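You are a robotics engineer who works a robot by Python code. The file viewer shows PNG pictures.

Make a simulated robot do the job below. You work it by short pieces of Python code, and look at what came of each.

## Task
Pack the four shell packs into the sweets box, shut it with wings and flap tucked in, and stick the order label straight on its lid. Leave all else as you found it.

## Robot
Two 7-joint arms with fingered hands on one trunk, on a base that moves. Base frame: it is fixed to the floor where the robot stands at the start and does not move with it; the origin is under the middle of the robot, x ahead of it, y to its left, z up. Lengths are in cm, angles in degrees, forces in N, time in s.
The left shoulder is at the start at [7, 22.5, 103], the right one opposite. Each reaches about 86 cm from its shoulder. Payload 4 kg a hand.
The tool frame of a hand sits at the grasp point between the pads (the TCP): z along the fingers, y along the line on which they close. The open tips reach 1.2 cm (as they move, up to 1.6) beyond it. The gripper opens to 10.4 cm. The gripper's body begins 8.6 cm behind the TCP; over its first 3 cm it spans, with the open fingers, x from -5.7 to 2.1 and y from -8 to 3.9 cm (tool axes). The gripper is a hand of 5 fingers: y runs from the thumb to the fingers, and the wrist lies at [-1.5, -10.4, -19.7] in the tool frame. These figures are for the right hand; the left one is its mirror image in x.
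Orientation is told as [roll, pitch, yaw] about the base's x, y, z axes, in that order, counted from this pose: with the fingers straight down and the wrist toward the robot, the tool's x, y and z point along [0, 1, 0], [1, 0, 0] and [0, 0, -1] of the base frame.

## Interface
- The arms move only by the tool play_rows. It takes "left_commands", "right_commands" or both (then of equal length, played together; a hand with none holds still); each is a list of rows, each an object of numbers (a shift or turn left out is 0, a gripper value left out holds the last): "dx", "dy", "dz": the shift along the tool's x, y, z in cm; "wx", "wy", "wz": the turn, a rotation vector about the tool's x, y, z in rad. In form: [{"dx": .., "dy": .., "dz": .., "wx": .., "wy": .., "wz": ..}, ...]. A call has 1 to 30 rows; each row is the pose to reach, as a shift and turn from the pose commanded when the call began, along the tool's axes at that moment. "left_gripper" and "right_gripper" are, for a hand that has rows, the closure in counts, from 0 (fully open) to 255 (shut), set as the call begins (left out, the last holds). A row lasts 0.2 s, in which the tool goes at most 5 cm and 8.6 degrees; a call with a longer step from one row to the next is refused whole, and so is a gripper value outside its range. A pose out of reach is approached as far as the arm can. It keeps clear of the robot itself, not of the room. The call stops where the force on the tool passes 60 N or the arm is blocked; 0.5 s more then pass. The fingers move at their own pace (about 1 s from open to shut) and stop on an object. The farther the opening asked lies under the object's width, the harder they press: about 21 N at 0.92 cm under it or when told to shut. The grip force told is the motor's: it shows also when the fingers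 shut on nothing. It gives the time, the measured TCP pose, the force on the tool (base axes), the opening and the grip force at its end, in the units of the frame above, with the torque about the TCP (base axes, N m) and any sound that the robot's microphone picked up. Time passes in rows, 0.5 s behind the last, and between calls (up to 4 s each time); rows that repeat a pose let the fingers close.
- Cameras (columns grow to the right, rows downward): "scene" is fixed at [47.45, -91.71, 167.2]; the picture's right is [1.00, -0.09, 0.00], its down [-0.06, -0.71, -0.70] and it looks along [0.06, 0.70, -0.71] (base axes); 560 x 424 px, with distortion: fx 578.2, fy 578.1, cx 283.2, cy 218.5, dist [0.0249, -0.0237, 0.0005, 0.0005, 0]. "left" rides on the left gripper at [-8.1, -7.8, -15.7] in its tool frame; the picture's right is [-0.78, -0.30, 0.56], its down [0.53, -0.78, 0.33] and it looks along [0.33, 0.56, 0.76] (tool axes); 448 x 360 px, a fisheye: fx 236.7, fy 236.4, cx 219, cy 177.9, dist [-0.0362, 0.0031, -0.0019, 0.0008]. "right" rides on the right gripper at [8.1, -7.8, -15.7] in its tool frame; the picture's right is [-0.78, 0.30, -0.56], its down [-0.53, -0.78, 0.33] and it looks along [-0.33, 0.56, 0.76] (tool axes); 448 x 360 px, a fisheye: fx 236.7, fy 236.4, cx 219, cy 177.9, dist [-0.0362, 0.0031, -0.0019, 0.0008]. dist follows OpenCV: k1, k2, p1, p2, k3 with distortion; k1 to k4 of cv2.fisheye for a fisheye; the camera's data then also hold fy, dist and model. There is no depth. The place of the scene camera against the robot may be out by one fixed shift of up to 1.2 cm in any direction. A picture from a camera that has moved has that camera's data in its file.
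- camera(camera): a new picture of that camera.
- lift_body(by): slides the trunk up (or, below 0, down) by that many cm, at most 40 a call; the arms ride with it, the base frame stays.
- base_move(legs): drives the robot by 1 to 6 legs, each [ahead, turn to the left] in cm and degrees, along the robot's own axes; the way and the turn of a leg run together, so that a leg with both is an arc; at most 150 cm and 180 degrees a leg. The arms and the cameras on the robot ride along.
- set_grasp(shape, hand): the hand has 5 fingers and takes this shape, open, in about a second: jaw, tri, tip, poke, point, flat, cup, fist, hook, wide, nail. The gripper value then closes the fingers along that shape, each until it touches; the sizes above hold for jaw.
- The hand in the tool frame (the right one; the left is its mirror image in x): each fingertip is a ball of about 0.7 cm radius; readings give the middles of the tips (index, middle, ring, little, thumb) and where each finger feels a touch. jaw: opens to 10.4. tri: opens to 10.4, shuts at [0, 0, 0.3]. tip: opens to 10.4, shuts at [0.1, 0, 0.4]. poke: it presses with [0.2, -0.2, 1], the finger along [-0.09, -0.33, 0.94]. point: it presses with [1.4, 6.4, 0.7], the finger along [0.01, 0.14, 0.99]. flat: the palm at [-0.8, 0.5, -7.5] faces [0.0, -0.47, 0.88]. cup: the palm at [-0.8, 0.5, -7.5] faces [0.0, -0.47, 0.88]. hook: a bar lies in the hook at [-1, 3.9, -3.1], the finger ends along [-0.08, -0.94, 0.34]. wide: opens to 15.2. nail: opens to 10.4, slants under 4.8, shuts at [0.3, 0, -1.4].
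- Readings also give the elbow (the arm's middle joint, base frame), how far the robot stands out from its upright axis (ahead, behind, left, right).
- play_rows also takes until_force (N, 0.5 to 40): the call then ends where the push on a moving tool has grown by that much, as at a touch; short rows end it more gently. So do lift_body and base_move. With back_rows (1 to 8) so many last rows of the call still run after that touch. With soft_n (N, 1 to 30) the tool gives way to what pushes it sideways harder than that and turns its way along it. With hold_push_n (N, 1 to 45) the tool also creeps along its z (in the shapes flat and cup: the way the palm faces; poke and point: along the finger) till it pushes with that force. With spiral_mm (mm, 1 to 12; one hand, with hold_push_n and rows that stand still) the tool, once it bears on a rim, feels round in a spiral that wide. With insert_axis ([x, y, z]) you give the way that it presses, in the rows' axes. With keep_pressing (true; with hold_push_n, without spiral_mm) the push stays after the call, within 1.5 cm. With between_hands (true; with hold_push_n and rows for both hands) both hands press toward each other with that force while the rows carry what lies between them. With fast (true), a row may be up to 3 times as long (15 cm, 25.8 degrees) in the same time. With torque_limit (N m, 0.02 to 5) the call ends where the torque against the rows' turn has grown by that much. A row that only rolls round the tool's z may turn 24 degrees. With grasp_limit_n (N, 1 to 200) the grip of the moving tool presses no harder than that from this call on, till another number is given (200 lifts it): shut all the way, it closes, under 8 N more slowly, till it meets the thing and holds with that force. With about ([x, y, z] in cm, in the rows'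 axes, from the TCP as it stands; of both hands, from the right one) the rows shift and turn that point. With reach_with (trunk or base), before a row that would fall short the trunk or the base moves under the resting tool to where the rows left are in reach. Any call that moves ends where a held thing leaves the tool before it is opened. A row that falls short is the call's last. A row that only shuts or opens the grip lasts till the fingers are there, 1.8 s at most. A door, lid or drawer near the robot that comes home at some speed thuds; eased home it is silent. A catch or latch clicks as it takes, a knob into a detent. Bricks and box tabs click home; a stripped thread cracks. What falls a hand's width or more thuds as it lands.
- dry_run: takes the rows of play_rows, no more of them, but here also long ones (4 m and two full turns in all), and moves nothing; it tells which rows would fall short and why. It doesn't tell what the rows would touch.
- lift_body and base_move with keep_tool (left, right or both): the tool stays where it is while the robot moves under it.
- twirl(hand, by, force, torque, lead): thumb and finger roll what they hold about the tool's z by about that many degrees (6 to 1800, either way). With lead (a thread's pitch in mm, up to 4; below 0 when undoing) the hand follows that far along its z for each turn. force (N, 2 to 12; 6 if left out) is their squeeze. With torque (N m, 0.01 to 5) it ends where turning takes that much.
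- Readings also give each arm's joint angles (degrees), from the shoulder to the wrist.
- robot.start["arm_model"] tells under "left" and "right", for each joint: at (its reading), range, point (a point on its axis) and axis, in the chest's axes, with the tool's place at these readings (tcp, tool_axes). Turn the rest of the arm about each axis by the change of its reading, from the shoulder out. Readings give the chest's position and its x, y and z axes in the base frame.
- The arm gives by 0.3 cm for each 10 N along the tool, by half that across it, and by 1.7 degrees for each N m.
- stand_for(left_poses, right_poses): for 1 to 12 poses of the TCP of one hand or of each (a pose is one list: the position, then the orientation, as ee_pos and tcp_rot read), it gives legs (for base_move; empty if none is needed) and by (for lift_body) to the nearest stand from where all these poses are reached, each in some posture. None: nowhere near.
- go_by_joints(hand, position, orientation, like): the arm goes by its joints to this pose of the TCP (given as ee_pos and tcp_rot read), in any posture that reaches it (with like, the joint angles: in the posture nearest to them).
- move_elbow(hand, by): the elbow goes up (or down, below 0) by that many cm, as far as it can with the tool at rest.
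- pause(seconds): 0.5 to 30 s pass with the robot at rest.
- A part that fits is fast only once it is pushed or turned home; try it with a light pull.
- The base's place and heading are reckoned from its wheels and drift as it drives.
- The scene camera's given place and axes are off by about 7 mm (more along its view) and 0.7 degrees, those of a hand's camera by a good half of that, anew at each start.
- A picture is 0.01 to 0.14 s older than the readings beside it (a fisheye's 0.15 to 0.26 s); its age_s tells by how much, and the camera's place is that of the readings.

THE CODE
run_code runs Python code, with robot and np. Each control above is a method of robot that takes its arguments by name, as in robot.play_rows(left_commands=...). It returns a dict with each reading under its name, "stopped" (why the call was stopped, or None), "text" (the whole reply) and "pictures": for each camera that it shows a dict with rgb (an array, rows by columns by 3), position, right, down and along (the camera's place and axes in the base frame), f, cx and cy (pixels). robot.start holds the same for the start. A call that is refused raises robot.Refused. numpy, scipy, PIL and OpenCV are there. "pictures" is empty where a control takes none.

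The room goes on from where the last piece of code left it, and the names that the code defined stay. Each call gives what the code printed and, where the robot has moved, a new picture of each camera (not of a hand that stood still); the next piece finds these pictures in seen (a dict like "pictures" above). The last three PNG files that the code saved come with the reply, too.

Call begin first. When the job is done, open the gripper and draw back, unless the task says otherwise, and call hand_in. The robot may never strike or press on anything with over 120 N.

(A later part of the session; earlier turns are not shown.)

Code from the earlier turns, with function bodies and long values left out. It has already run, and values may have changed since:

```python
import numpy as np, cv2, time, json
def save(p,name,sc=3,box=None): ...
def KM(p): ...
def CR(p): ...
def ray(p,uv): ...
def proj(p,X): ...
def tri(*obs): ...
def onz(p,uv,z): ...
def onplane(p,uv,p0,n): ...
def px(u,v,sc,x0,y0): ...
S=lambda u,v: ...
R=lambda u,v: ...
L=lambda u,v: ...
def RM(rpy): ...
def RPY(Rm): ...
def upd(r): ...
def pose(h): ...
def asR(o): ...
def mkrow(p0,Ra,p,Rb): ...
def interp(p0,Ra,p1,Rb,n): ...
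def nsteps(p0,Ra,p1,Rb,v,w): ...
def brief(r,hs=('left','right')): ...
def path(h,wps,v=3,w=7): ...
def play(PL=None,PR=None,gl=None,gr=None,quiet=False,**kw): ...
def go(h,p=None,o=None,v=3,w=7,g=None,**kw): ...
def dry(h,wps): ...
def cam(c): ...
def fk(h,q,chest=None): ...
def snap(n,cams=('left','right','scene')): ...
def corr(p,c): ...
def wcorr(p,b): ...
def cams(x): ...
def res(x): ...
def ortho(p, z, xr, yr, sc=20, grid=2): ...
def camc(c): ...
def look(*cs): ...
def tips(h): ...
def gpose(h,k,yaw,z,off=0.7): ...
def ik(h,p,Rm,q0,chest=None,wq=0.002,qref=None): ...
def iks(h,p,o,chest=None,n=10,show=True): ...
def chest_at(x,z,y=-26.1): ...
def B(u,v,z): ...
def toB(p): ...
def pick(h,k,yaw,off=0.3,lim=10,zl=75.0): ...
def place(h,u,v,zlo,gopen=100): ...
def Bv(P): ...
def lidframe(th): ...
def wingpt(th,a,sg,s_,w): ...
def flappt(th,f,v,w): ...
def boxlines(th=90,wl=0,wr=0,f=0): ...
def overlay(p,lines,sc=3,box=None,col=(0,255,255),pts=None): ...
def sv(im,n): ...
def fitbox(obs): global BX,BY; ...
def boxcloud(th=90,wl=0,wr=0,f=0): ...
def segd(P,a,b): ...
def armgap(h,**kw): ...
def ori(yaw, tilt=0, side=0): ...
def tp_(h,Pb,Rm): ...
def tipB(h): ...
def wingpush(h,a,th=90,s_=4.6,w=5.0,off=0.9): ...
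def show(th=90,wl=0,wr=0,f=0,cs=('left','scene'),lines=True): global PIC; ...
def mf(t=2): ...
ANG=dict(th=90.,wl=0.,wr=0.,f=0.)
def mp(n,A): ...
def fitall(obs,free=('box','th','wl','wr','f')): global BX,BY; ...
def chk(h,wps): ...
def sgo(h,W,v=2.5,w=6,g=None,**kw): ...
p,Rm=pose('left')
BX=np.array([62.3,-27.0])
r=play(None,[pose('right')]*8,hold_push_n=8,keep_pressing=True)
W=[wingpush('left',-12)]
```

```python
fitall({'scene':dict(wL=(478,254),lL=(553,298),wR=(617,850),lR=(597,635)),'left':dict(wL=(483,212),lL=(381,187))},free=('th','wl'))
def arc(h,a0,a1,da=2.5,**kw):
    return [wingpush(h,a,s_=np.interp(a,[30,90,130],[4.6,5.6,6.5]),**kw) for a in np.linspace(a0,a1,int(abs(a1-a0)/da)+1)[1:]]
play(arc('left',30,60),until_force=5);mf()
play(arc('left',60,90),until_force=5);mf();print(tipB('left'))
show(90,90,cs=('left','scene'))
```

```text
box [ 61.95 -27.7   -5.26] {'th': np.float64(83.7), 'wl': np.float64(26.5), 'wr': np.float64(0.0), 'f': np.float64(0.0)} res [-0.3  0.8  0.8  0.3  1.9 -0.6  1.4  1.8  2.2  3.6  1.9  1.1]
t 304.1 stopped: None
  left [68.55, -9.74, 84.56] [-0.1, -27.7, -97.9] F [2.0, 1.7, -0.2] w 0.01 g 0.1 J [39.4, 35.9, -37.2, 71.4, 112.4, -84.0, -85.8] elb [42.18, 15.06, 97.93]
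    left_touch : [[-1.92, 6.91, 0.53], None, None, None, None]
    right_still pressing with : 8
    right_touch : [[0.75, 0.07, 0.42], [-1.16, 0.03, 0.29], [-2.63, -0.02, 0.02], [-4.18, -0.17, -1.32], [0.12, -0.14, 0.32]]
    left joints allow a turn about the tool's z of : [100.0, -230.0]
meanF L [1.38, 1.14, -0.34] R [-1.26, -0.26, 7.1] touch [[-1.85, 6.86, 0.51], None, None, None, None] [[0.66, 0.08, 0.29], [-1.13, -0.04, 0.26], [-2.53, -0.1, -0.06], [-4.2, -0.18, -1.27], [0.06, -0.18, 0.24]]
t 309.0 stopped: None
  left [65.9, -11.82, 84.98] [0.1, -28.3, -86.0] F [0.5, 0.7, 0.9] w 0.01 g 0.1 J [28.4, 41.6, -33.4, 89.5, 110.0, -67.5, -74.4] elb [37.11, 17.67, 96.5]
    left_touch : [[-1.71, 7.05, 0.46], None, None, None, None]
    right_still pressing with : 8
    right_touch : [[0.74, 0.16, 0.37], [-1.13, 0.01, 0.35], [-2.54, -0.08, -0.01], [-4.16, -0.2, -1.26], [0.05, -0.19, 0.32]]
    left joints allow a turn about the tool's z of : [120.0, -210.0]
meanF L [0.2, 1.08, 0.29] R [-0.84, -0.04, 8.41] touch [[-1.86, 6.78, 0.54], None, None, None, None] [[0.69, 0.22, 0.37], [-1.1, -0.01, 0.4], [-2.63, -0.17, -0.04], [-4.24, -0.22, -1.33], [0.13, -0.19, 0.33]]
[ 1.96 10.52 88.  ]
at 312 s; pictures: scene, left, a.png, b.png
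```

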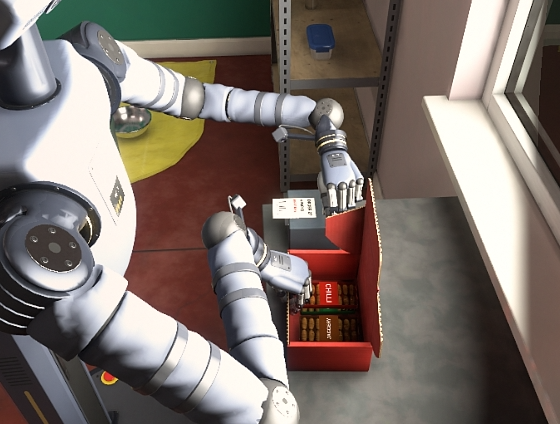

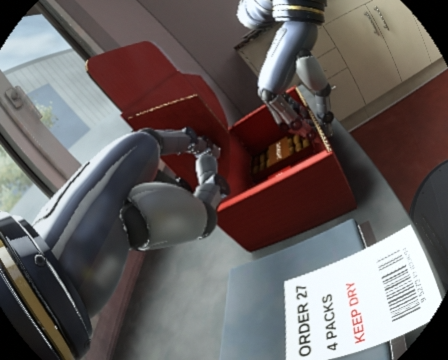

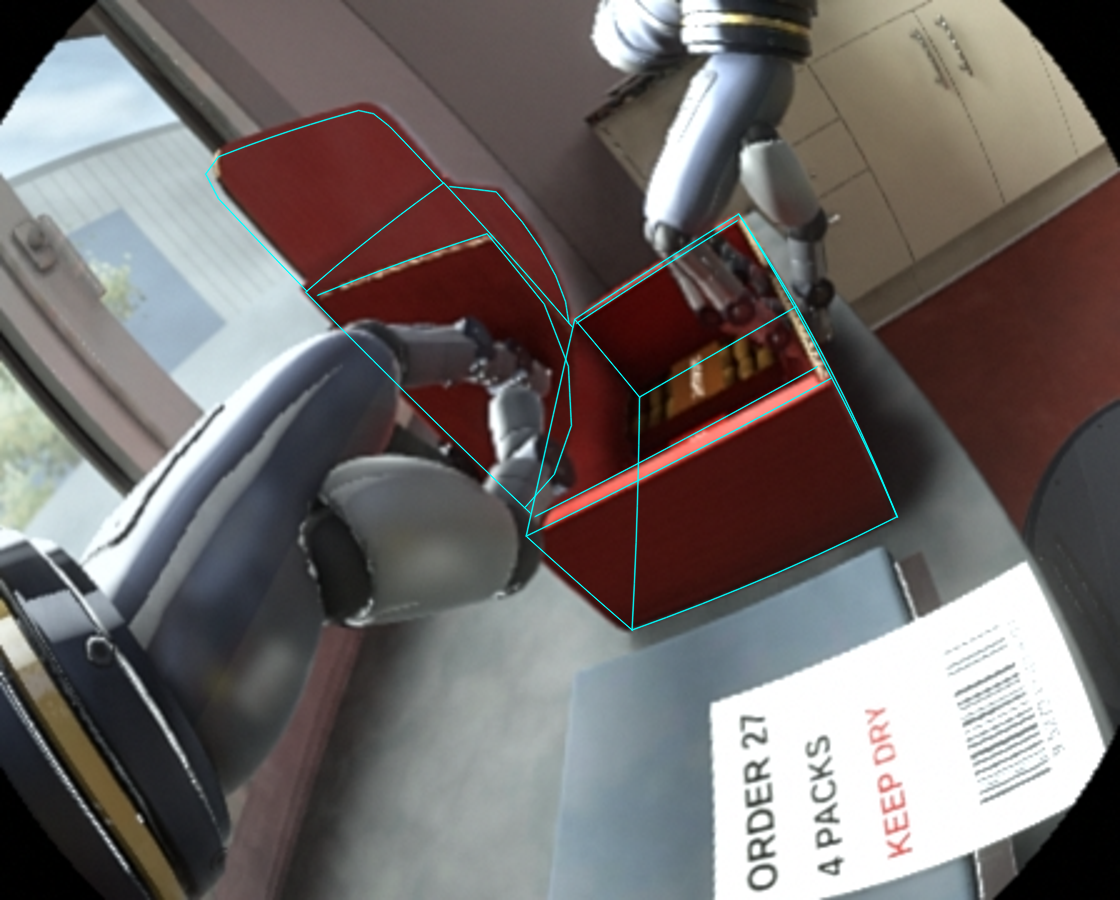

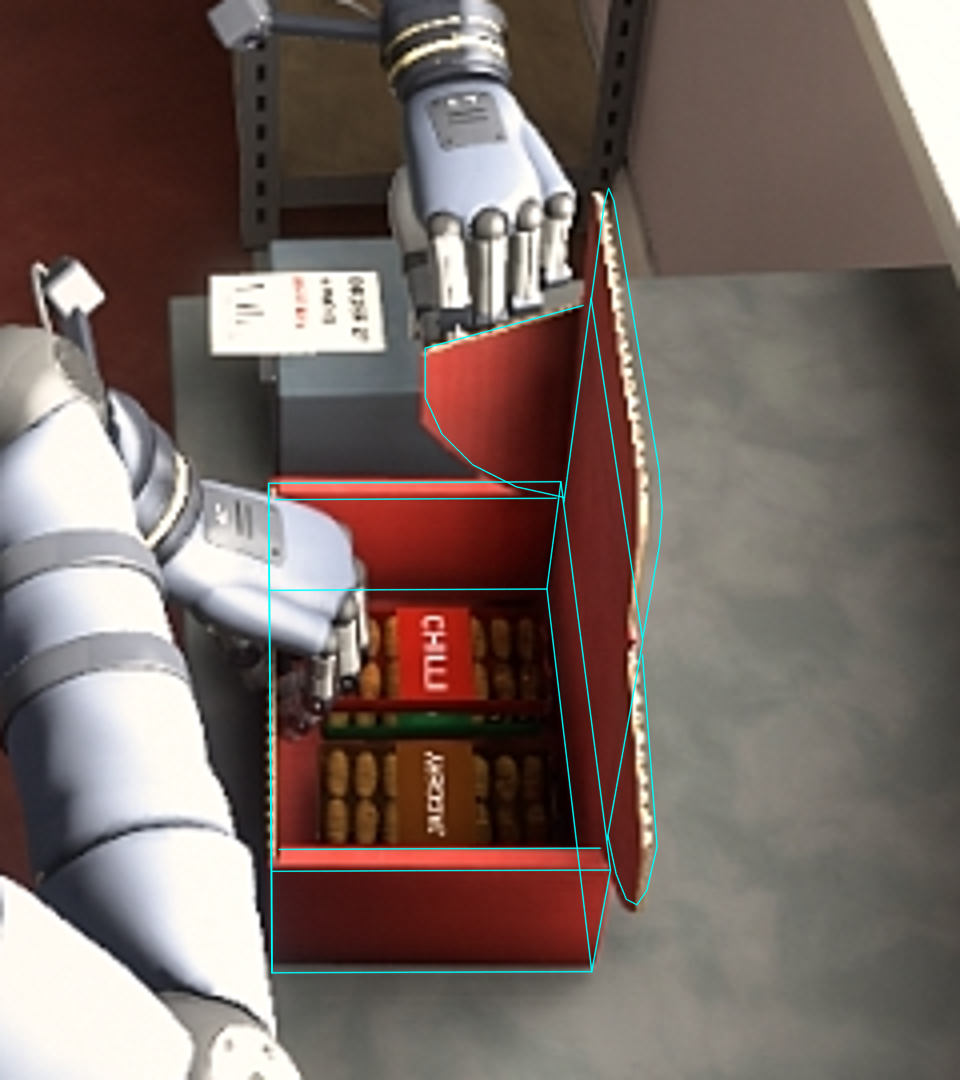

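```python
play(arc('left',90,20,da=5));mf()
show(89,50,cs=('left','scene'))
```

```text
t 314.6 stopped: None
  left [72.32, -8.62, 84.05] [0.1, -28.0, -102.5] F [0.2, 0.3, 0.1] w 0.0 g 0.1 J [48.7, 28.4, -38.8, 51.5, 110.5, -93.8, -95.4] elb [46.92, 11.38, 100.02]
    right_still pressing with : 8
    right_touch : [[0.5, 0.19, 0.39], [-1.0, 0.14, 0.26], [-2.69, -0.01, 0.0], [-4.15, -0.11, -1.2], [-0.03, -0.16, 0.33]]
    left joints allow a turn about the tool's z of : [70.0, -260.0]
meanF L [0.09, 0.14, -0.28] R [-0.76, 0.4, 8.27] touch None [[0.46, 0.22, 0.38], [-1.0, 0.05, 0.31], [-2.68, -0.02, -0.01], [-4.16, -0.13, -1.17], [0.08, -0.17, 0.27]]
at 317 s; pictures: scene, left, a.png, b.png
```

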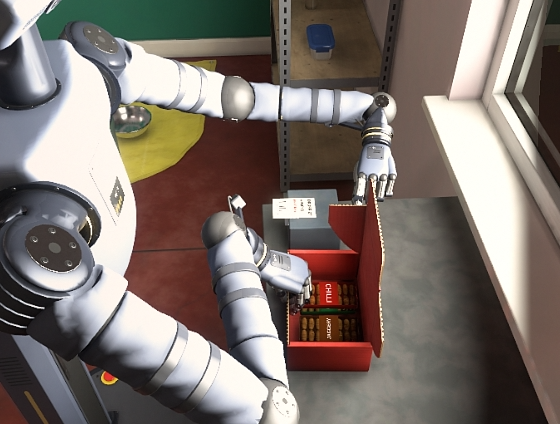

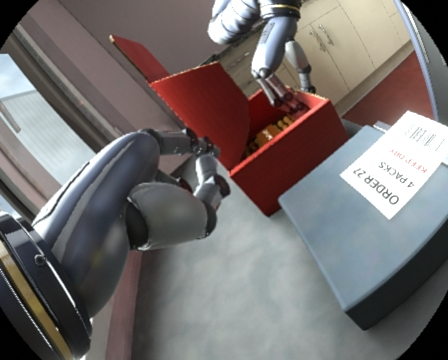

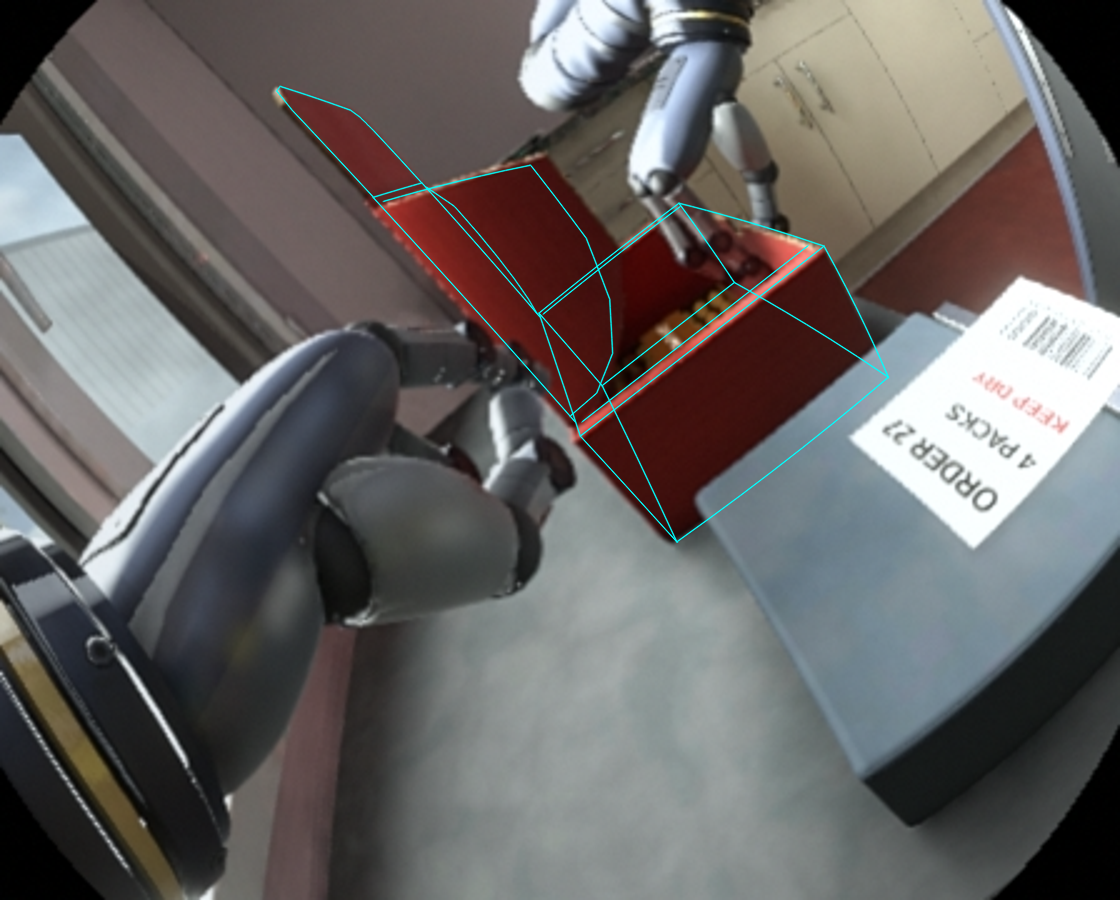

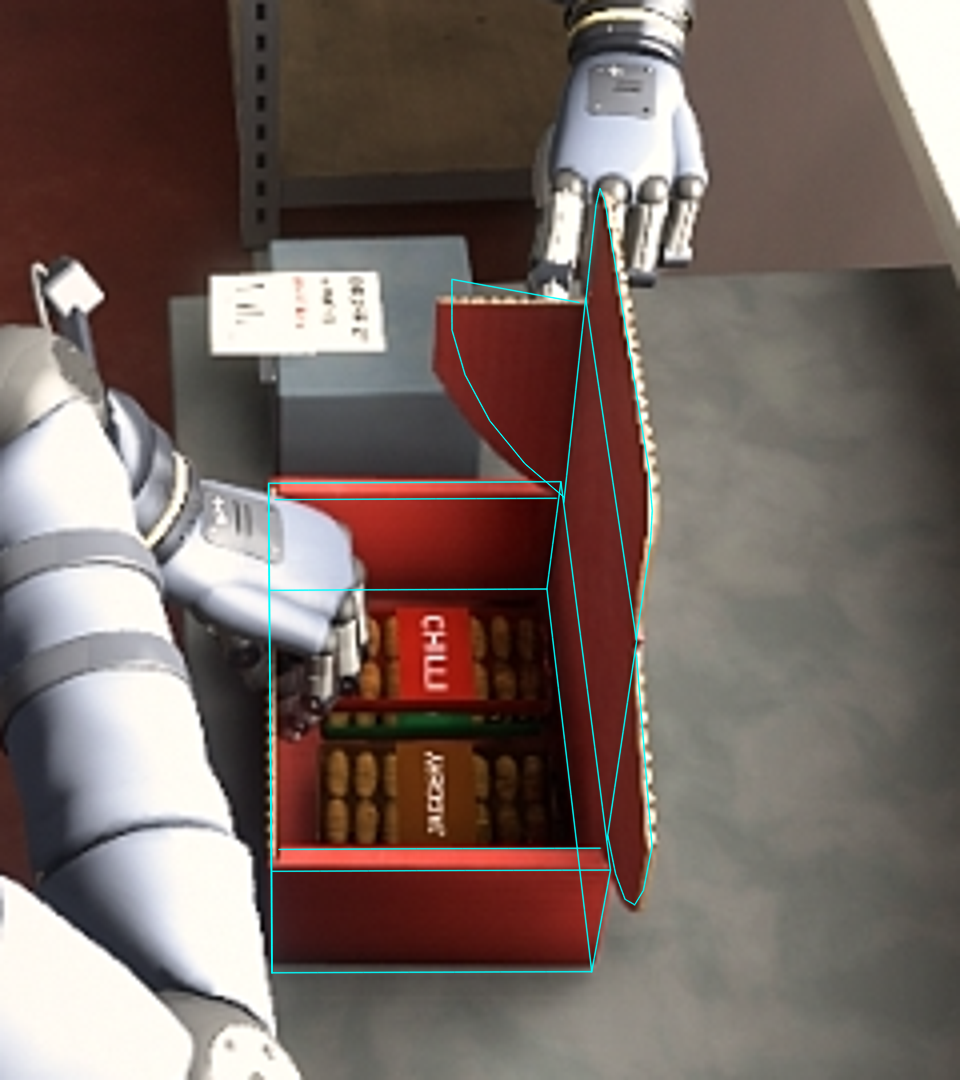

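```python
fitall({'scene':dict(wL=(437,299),wR=(654,850),lR=(640,640)),'left':dict(wL=(546,155))},free=('th','wl'))
play(arc('left',20,55,da=5)+arc('left',55,117),until_force=5);mf(1)
show(90,117,cs=('left','scene'));PA=dict(PIC)
play(arc('left',117,55,da=5));mf(3)
sc,=look('scene');PIC['scene']=sc;sv(overlay(sc,boxlines(89,85),4,(220,130,460,400)),'c.png')
```

```text
box [ 61.95 -27.7   -5.26] {'th': np.float64(89.2), 'wl': np.float64(61.4), 'wr': np.float64(0.0), 'f': np.float64(0.0)} res [-0.1 -0.7 -0.3 -0.9 -0.6  0.2 -0.7 -1.4]
t 324.2 stopped: None
  left [64.98, -14.05, 85.55] [0.1, -28.0, -76.3] F [0.2, 2.0, 0.0] w 0.0 g 0.1 J [23.5, 44.2, -33.8, 100.6, 102.6, -53.9, -61.9] elb [34.69, 18.61, 96.47]
    left_touch : [[-0.95, 6.93, 0.49], None, None, None, None]
    right_still pressing with : 8
    right_touch : [[0.66, 0.19, 0.37], [-1.06, 0.15, 0.29], [-2.76, 0.01, -0.1], [-4.21, -0.03, -1.27], [-0.06, -0.09, 0.27]]
    left joints allow a turn about the tool's z of : [150.0, -140.0]
meanF L [-0.02, 1.68, -0.53] R [-0.6, -0.04, 8.11] touch [[-1.02, 6.9, 0.48], None, None, None, None] [[0.76, 0.26, 0.42], [-1.08, 0.1, 0.27], [-2.83, -0.06, -0.12], [-4.22, -0.08, -1.33], [-0.01, -0.14, 0.33]]
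t 328.5 stopped: None
  left [68.95, -9.63, 84.45] [0.1, -28.0, -97.7] F [-0.3, -1.2, 0.1] w 9.6 g 0.0 J [39.8, 34.9, -36.6, 69.5, 112.1, -84.9, -86.6] elb [42.69, 14.67, 97.97]
    right_still pressing with : 8
    right_touch : [[0.69, 0.14, 0.4], [-1.13, 0.06, 0.37], [-2.68, 0.1, -0.04], [-4.15, -0.07, -1.25], [-0.05, -0.04, 0.29]]
    left joints allow a turn about the tool's z of : [100.0, -230.0]
meanF L [-0.01, -0.01, 0.13] R [-0.25, 0.14, 8.4] touch None [[0.7, 0.25, 0.36], [-0.97, 0.16, 0.34], [-2.71, 0.06, -0.01], [-4.22, -0.07, -1.26], [0.01, -0.21, 0.29]]
at 332 s; pictures: scene, left, a.png, b.png, c.png
```

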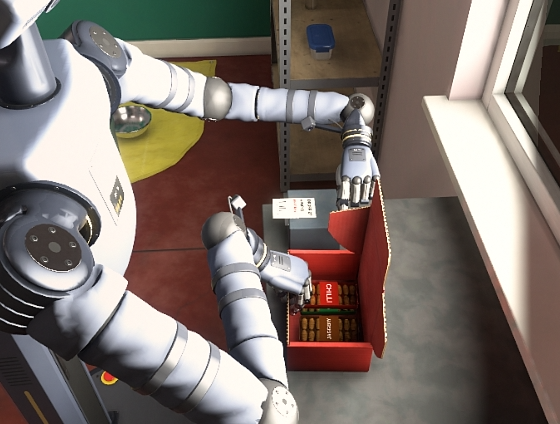

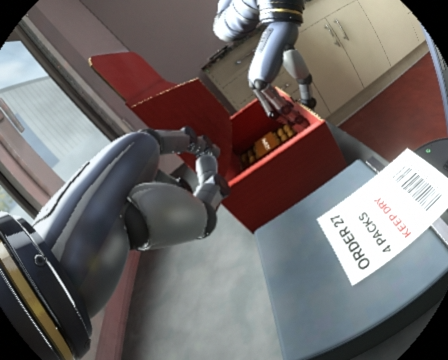

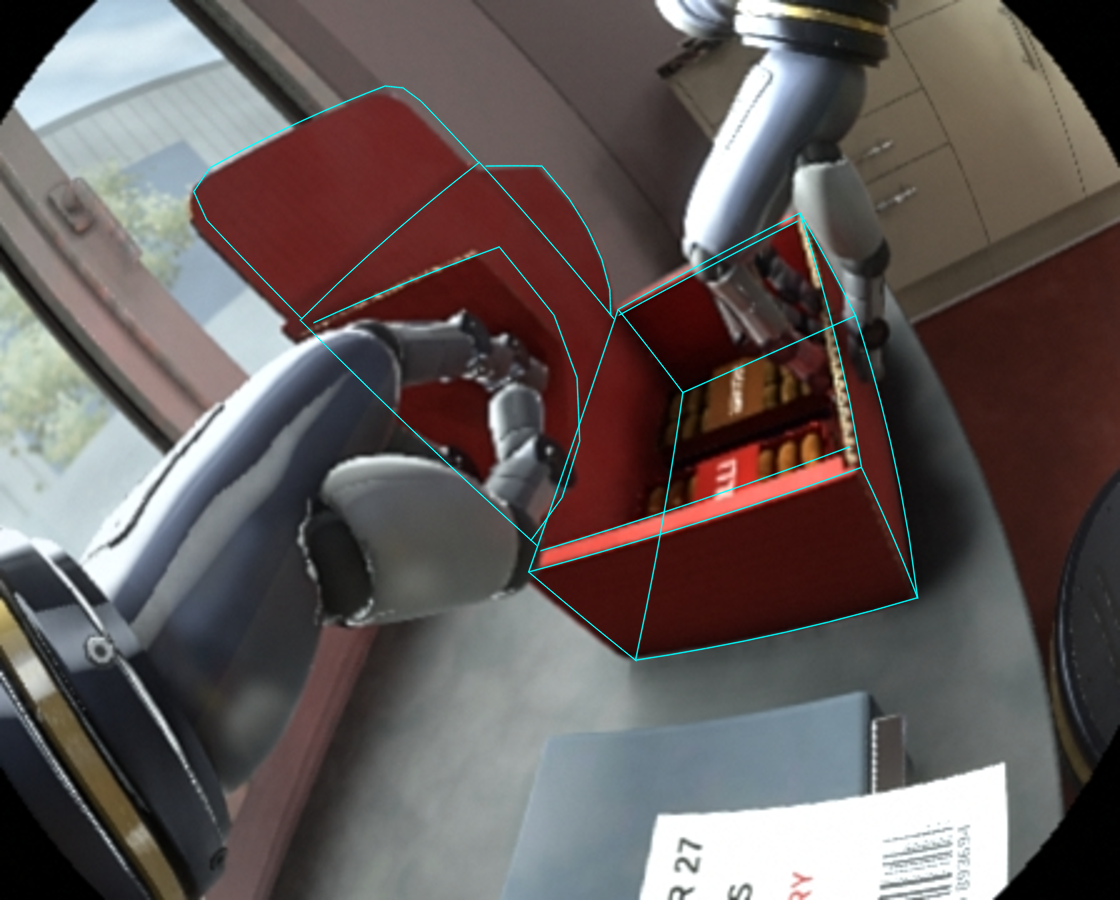

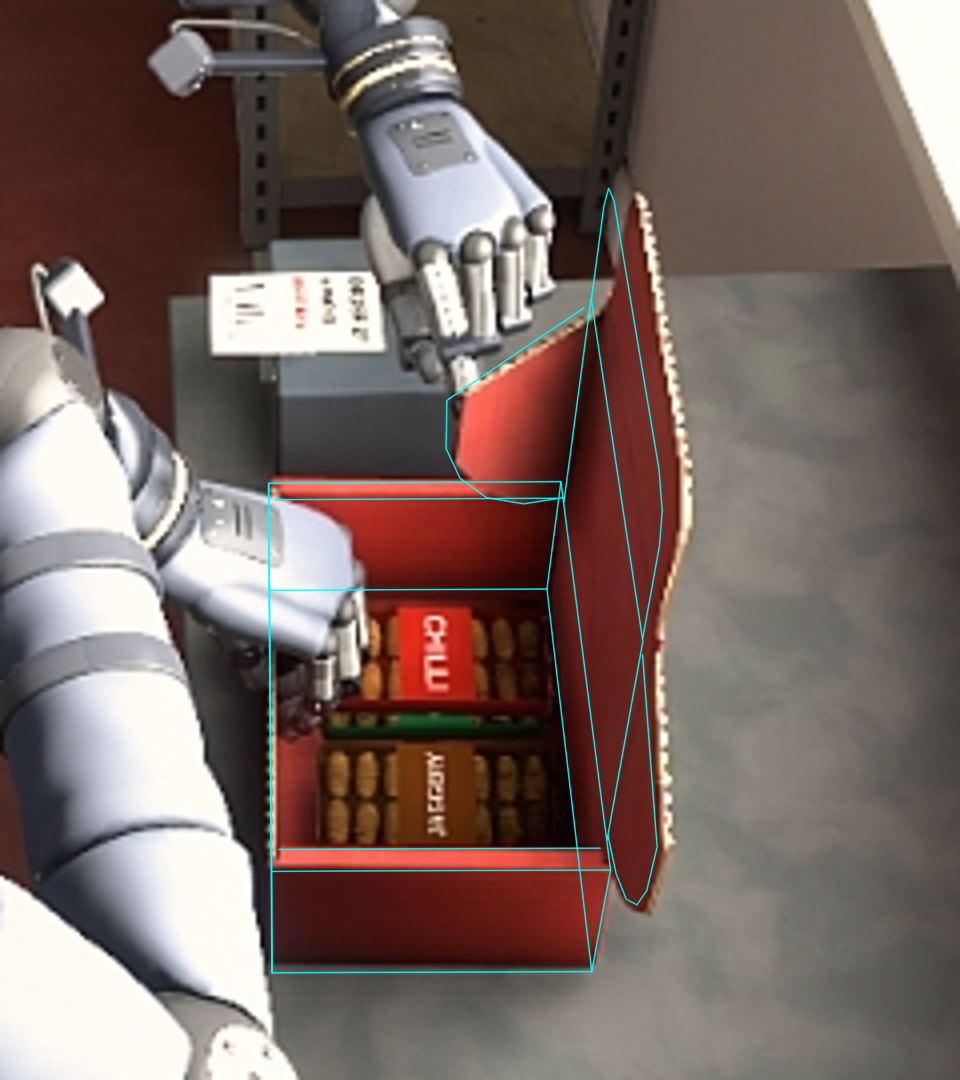

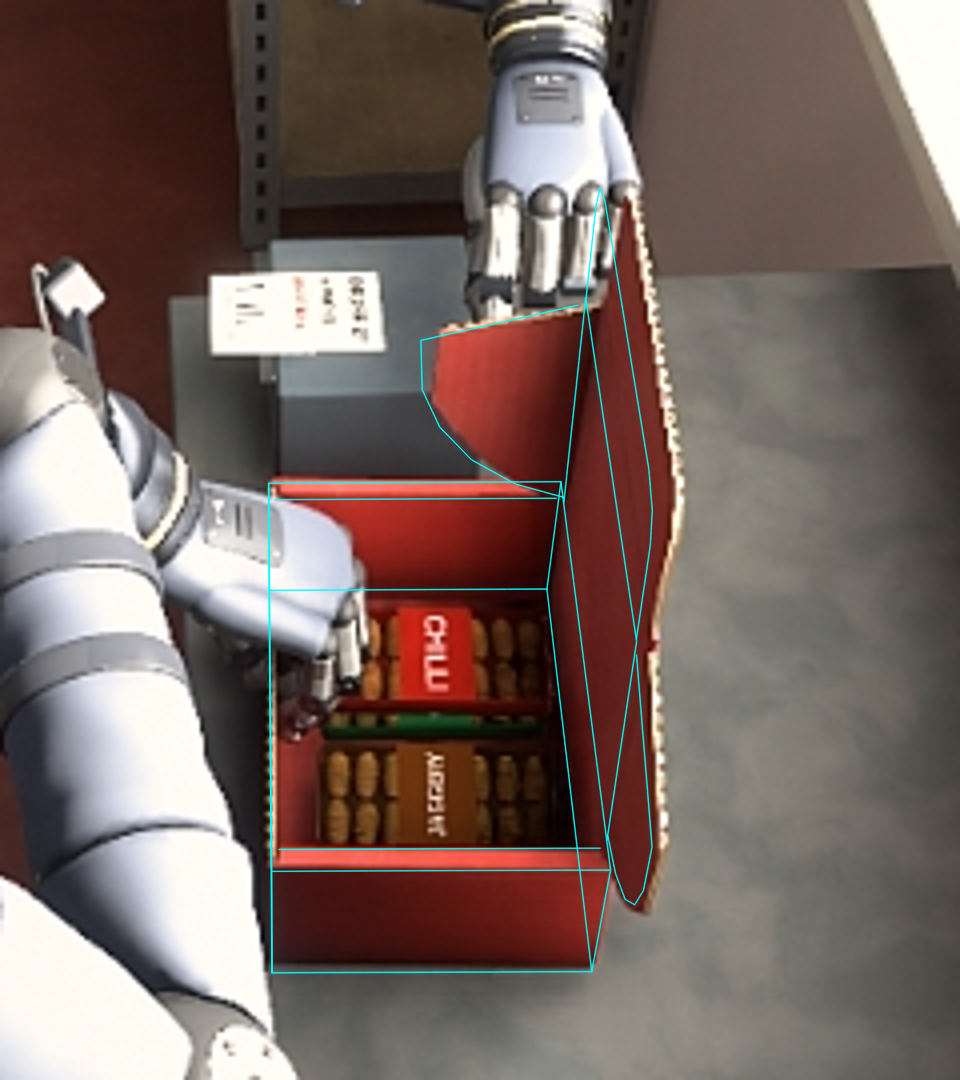

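```python
fitall({'scene':dict(wL=(441,329),wR=(665,850),lR=(656,645))},free=('th','wl'))
sgo('left',[tp_('left',(2,22,91),ori(-85,20))])
p,Rm=pose('right')
play(None,[(p,Rm)]*4,gr=185)
sgo('right',[(p+[0,0,7],Rm),([55,-30,87],[0,0,50]),([60,-54,88],[0,0,75])])
upd(robot.set_grasp(shape='point',hand='right'));upd(robot.set_grasp(shape='jaw',hand='left'))
show(**ANG,cs=('left','right','scene'))
```

```text
box [ 61.95 -27.7   -5.27] {'th': np.float64(92.4), 'wl': np.float64(82.4), 'wr': np.float64(0.0), 'f': np.float64(0.0)} res [-1.5 -0.2  0.9 -0.9  0.3 -1. ]
t 333.5 stopped: None
  left [67.29, -0.07, 88.92] [-0.3, -19.8, -90.4] F [-0.5, -0.1, 0.1] w 9.6 g 0.0 J [38.0, 49.6, -32.6, 80.3, 113.1, -84.4, -78.6] elb [38.55, 20.89, 101.76]
    right_still pressing with : 8
    right_touch : [[0.71, 0.17, 0.46], [-0.96, 0.03, 0.24], [-2.71, -0.14, 0.01], [-4.23, -0.06, -1.18], [-0.01, -0.22, 0.26]]
    left joints allow a turn about the tool's z of : [110.0, -220.0]
t 335.6 stopped: None
  right [55.28, -25.33, 78.95] [-0.1, -0.4, -2.3] F [-0.7, 1.0, -0.9] w 2.72 g 0.1 J [48.1, 19.0, -92.0, 119.5, 10.4, -102.1, 96.3] elb [48.49, -57.27, 96.59]
    left_mean force : [-0.09, -0.04, 0.12]
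    right_mean force : [0.24, 0.0, 1.74]
    right joints allow a turn about the tool's z of : [20.0, -90.0]
t 340.5 stopped: None
  right [59.93, -54.14, 87.98] [-0.2, -0.1, 75.0] F [0.3, -0.1, 0.6] w 2.72 g 0.0 J [69.1, 79.0, -86.0, 112.8, 109.3, -49.8, -53.0] elb [33.16, -80.53, 115.55]
    right joints allow a turn about the tool's z of : [170.0, -160.0]
at 344 s; pictures: scene, right, left, a.png, b.png, c.png
```

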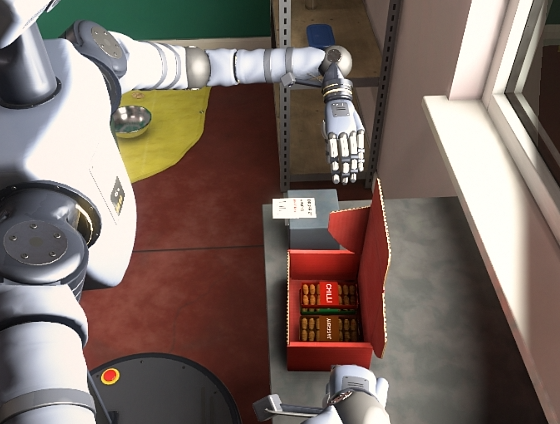

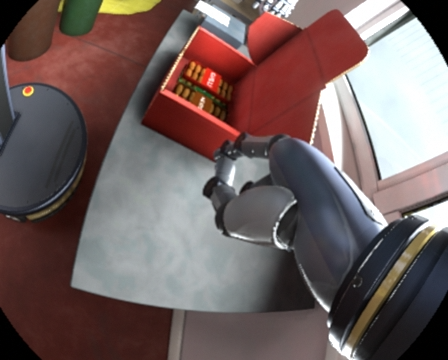

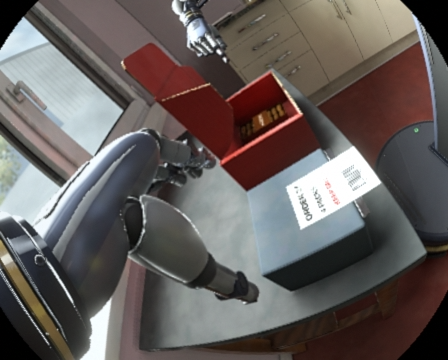

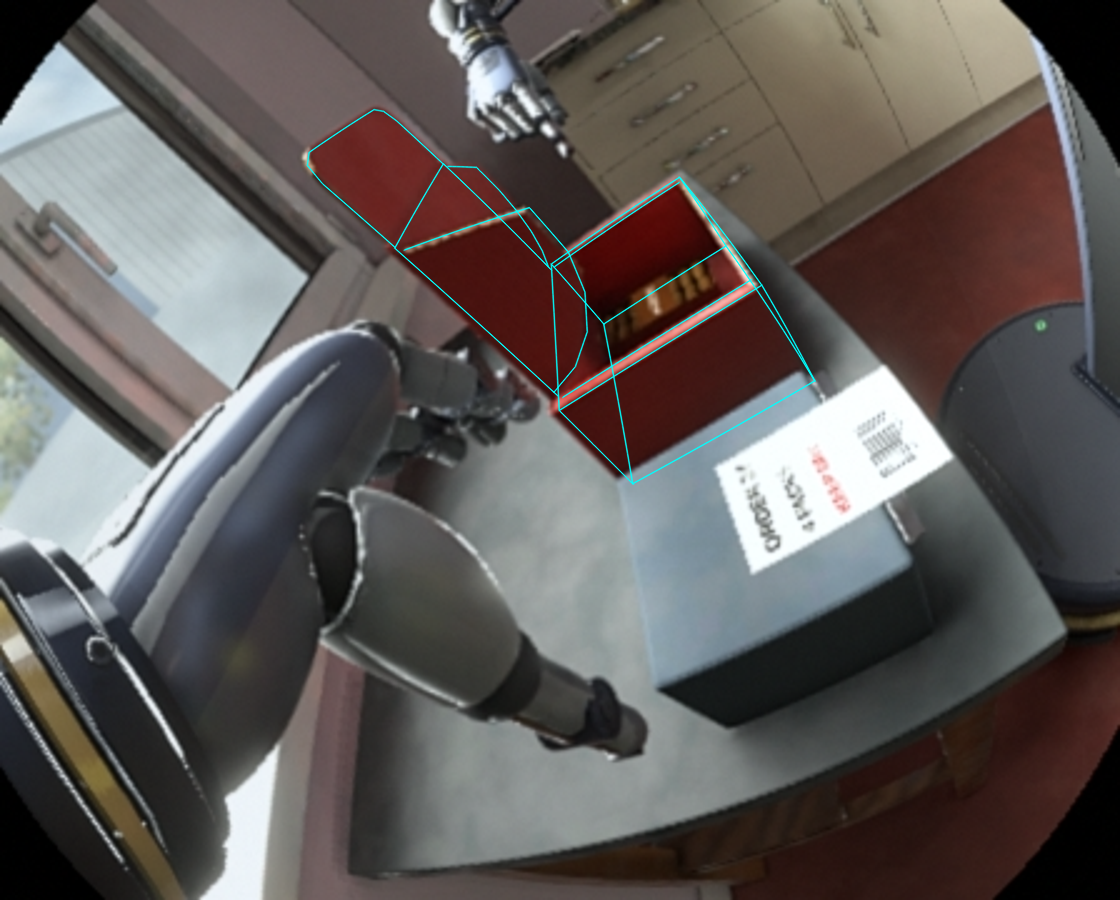

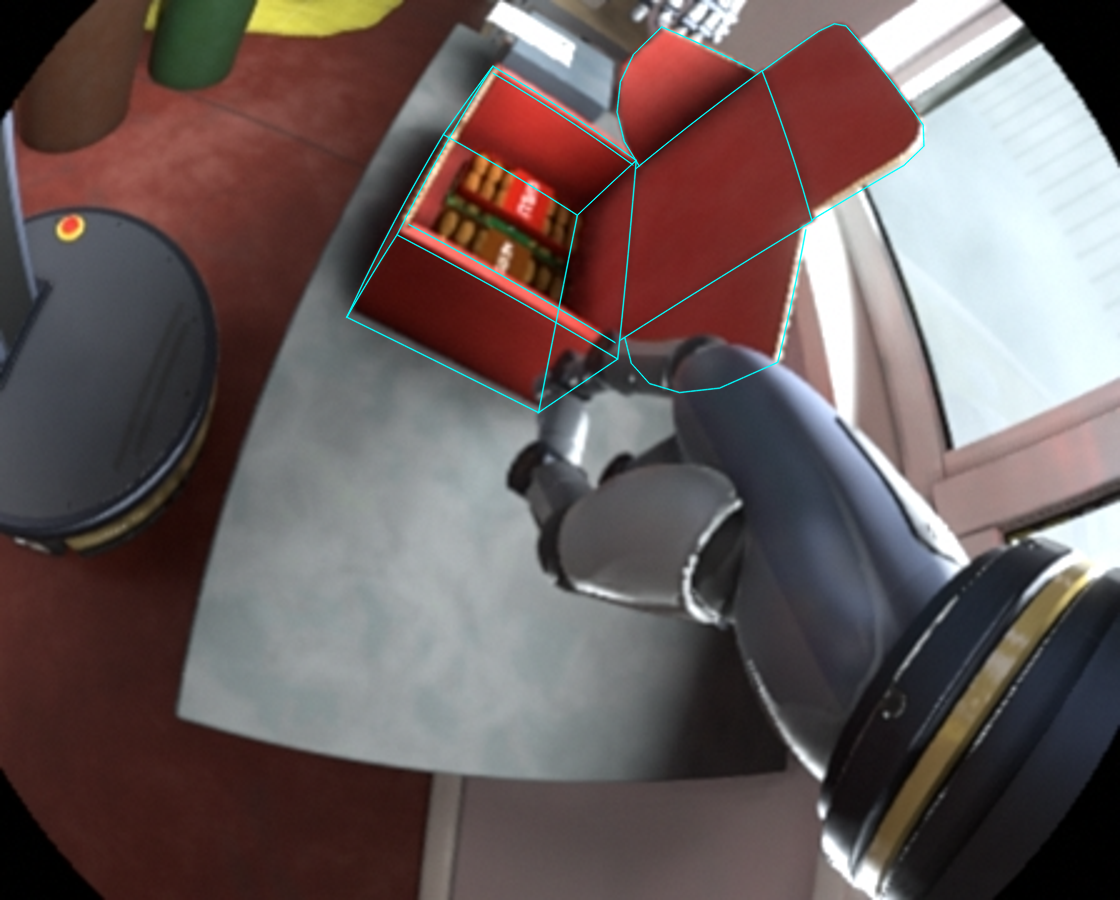

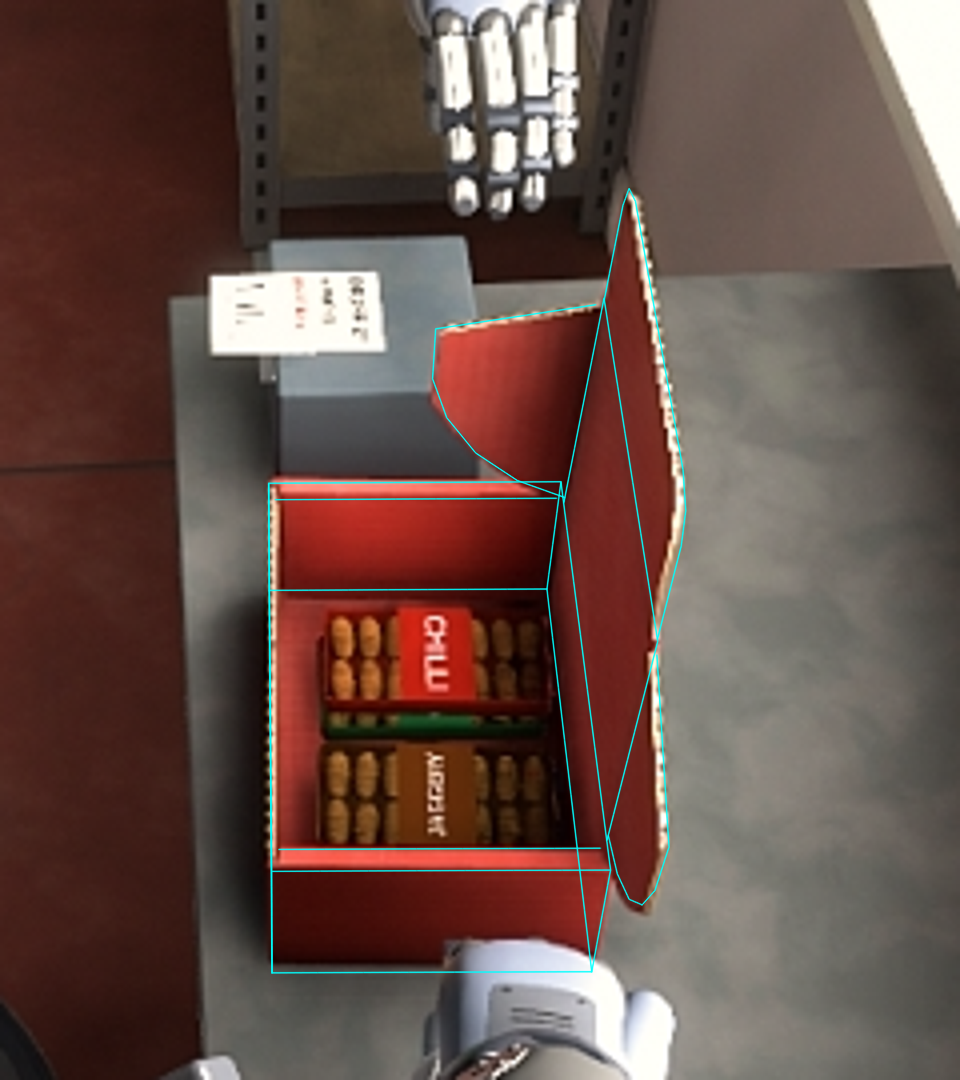

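```python
sgo('left',[(B(-3,26,88),ori(-80)),(B(-10,14,87),ori(-70)),(B(-9.5,0,87),ori(-50)),(B(-7.05,-1.5,86),ori(0))],g=185)
sgo('left',[(B(-7.05,-1.5,79.4),ori(0))],v=1,until_force=4)
play([(B(-7.05,-1.5,79.4),ori(0))]*5,gl=255,grasp_limit_n=18)
r=play([pose('left')]*8,hold_push_n=8,keep_pressing=True)
show(**ANG,cs=('right','scene'))
```

```text
t 351.8 stopped: None
  left [54.86, -28.67, 86.07] [-0.1, 0.0, -5.3] F [-0.5, 0.9, 0.5] w 2.87 g 0.1 J [26.3, 8.2, -63.3, 125.6, -4.2, -110.1, 56.5] elb [39.12, -0.6, 88.97]
    left joints allow a turn about the tool's z of : [260.0, -10.0]
t 354.9 stopped: None
  left [54.66, -28.28, 79.52] [0.2, 0.1, -5.4] F [0.1, 0.2, 0.8] w 2.87 g 0.0 J [20.9, 12.5, -66.2, 119.5, -8.2, -98.1, 59.5] elb [36.02, 1.72, 88.01]
    left joints allow a turn about the tool's z of : [260.0, -40.0]
t 356.3 stopped: None
  left [54.96, -28.65, 79.33] [-0.2, 0.1, -5.1] F [1.0, -0.6, -0.4] w 0.0 g 16.3 J [20.9, 12.0, -66.0, 118.8, -8.2, -97.7, 59.7] elb [36.02, 1.46, 87.67]
    left_mean force : [0.44, -0.22, 0.04]
    left_touch : [[-0.62, -0.08, 0.56], None, [2.82, -0.11, 0.09], [4.36, -0.01, -1.19], [-0.04, -0.41, 0.36]]
    right_mean force : [-0.08, -0.38, 0.21]
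    left joints allow a turn about the tool's z of : [260.0, -40.0]
t 358.0 stopped: None
  left [55.0, -28.81, 79.18] [-0.2, -0.1, -5.3] F [-0.5, -0.1, 8.1] w 0.0 g 18.2 J [20.8, 12.2, -66.0, 118.6, -8.2, -97.1, 59.6] elb [36.31, 1.81, 88.27]
    left_mean force : [-0.88, 0.0, 7.5]
    left_still pressing with : 8
    left_touch : [[-0.6, -0.09, 0.4], [1.08, -0.03, 0.28], [2.73, -0.14, 0.0], [4.36, -0.13, -1.16], [-0.1, -0.45, 0.35]]
    right_mean force : [-0.06, 0.11, -0.21]
    left joints allow a turn about the tool's z of : [260.0, -40.0]
at 359 s; pictures: scene, left, a.png, b.png
```

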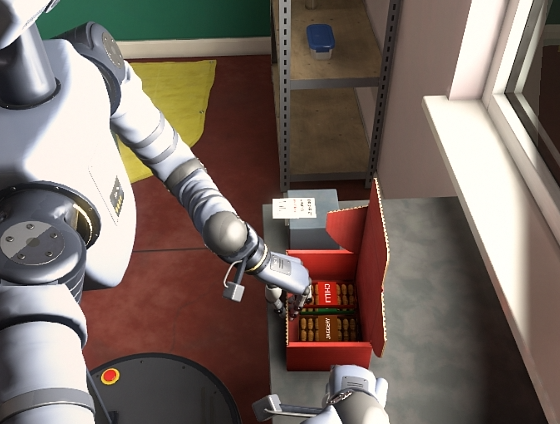

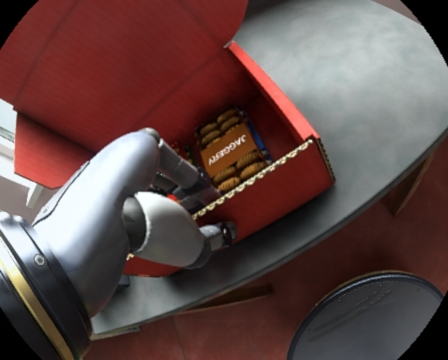

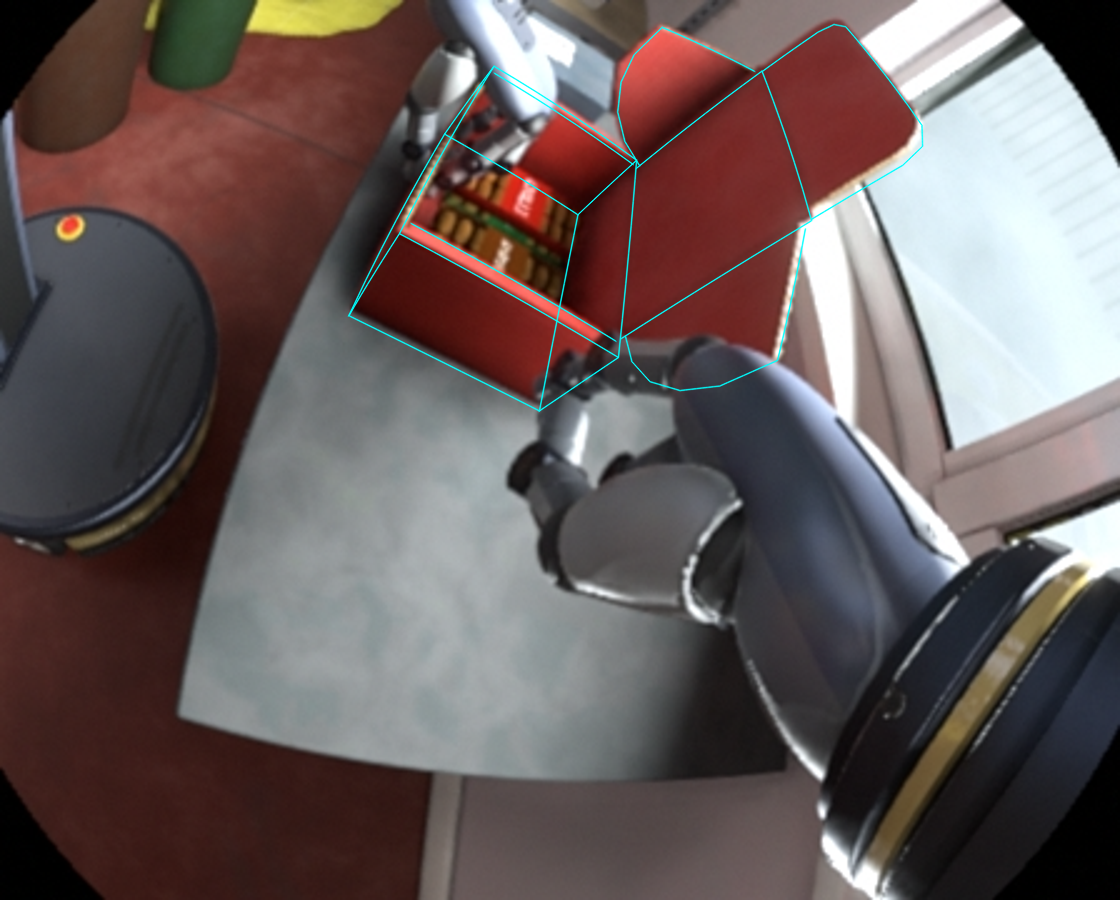

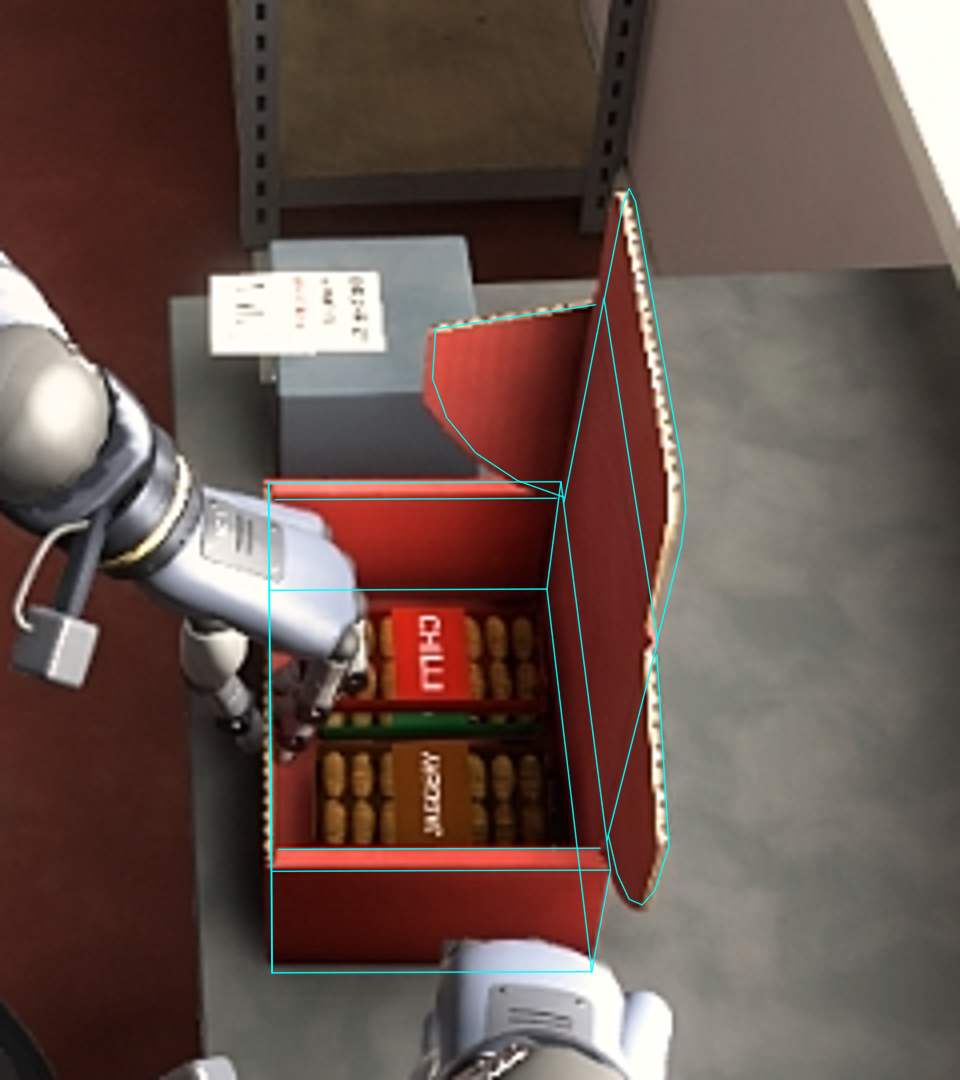

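```python
BX=BX+[-0.12,0.05];BY=-5.1
sgo('right',[tp_('right',(2,-23,90),ori(95,28)),tp_('right',(10.8,-22,88),ori(100,28)),wingpush('right',-20)],g=0)
print(tipB('right'))
play(None,[wingpush('right',a) for a in np.arange(-18,30.1,2.5)],until_force=5);mf(1)
play(None,arc('right',30,90),until_force=5);mf(1)
show(90,82,90,cs=('right','scene'))
```

```text
t 361.8 stopped: None
  right [72.4, -47.68, 83.93] [0.5, -28.1, 95.0] F [0.6, 1.0, 0.2] w 0.0 g 0.0 J [58.4, 45.1, -72.7, 57.5, 141.9, -77.0, -101.8] elb [46.46, -70.14, 105.92]
    left_still pressing with : 8
    left_touch : [[-0.37, -0.08, 0.42], [1.06, -0.08, 0.37], [2.75, -0.14, -0.04], [4.3, -0.06, -1.11], [0.0, -0.41, 0.23]]
    right joints allow a turn about the tool's z of : [70.0, -80.0]
[  9.96 -13.88  86.86]
t 366.2 stopped: None
  right [67.47, -48.08, 83.98] [0.1, -28.0, 90.8] F [2.4, -1.8, 0.1] w 0.0 g 0.1 J [51.6, 56.5, -70.4, 76.8, 142.6, -65.4, -98.3] elb [41.18, -75.03, 105.95]
    left_still pressing with : 8
    left_touch : [[-0.44, -0.08, 0.35], [1.09, -0.03, 0.3], [2.74, -0.09, -0.01], [4.43, -0.13, -1.22], [0.04, -0.42, 0.23]]
    right_touch : [[1.86, 6.7, 0.62], None, None, None, None]
    right joints allow a turn about the tool's z of : [60.0, -100.0]
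meanF L [-3.19, -0.04, 8.43] R [2.26, -0.95, -0.33] touch [[-0.37, -0.1, 0.36], [1.1, -0.09, 0.36], [2.72, -0.06, -0.03], [4.45, -0.18, -1.17], [-0.02, -0.39, 0.16]] [[1.88, 6.76, 0.46], None, None, None, None]
t 372.5 stopped: None
  right [63.28, -43.8, 84.99] [0.0, -28.7, 76.1] F [1.2, -1.3, -0.4] w 9.6 g 0.1 J [45.2, 67.3, -71.8, 102.5, 142.7, -36.4, -89.4] elb [35.82, -78.38, 108.05]
    left_still pressing with : 8
    left_touch : [[-0.42, -0.12, 0.39], [1.09, -0.02, 0.27], [2.73, -0.18, 0.06], [4.28, -0.19, -1.19], [-0.02, -0.42, 0.15]]
    right_touch : [[1.57, 6.89, 0.51], None, None, None, None]
    right joints allow a turn about the tool's z of : [30.0, -140.0]
meanF L [-0.62, 0.27, 7.63] R [0.16, -1.04, 0.26] touch [[-0.43, -0.11, 0.46], [1.13, -0.08, 0.39], [2.72, -0.18, 0.1], [4.3, -0.23, -1.31], [0.02, -0.38, 0.15]] [[1.95, 6.81, 0.47], None, None, None, None]
at 374 s; pictures: scene, right, a.png, b.png
```

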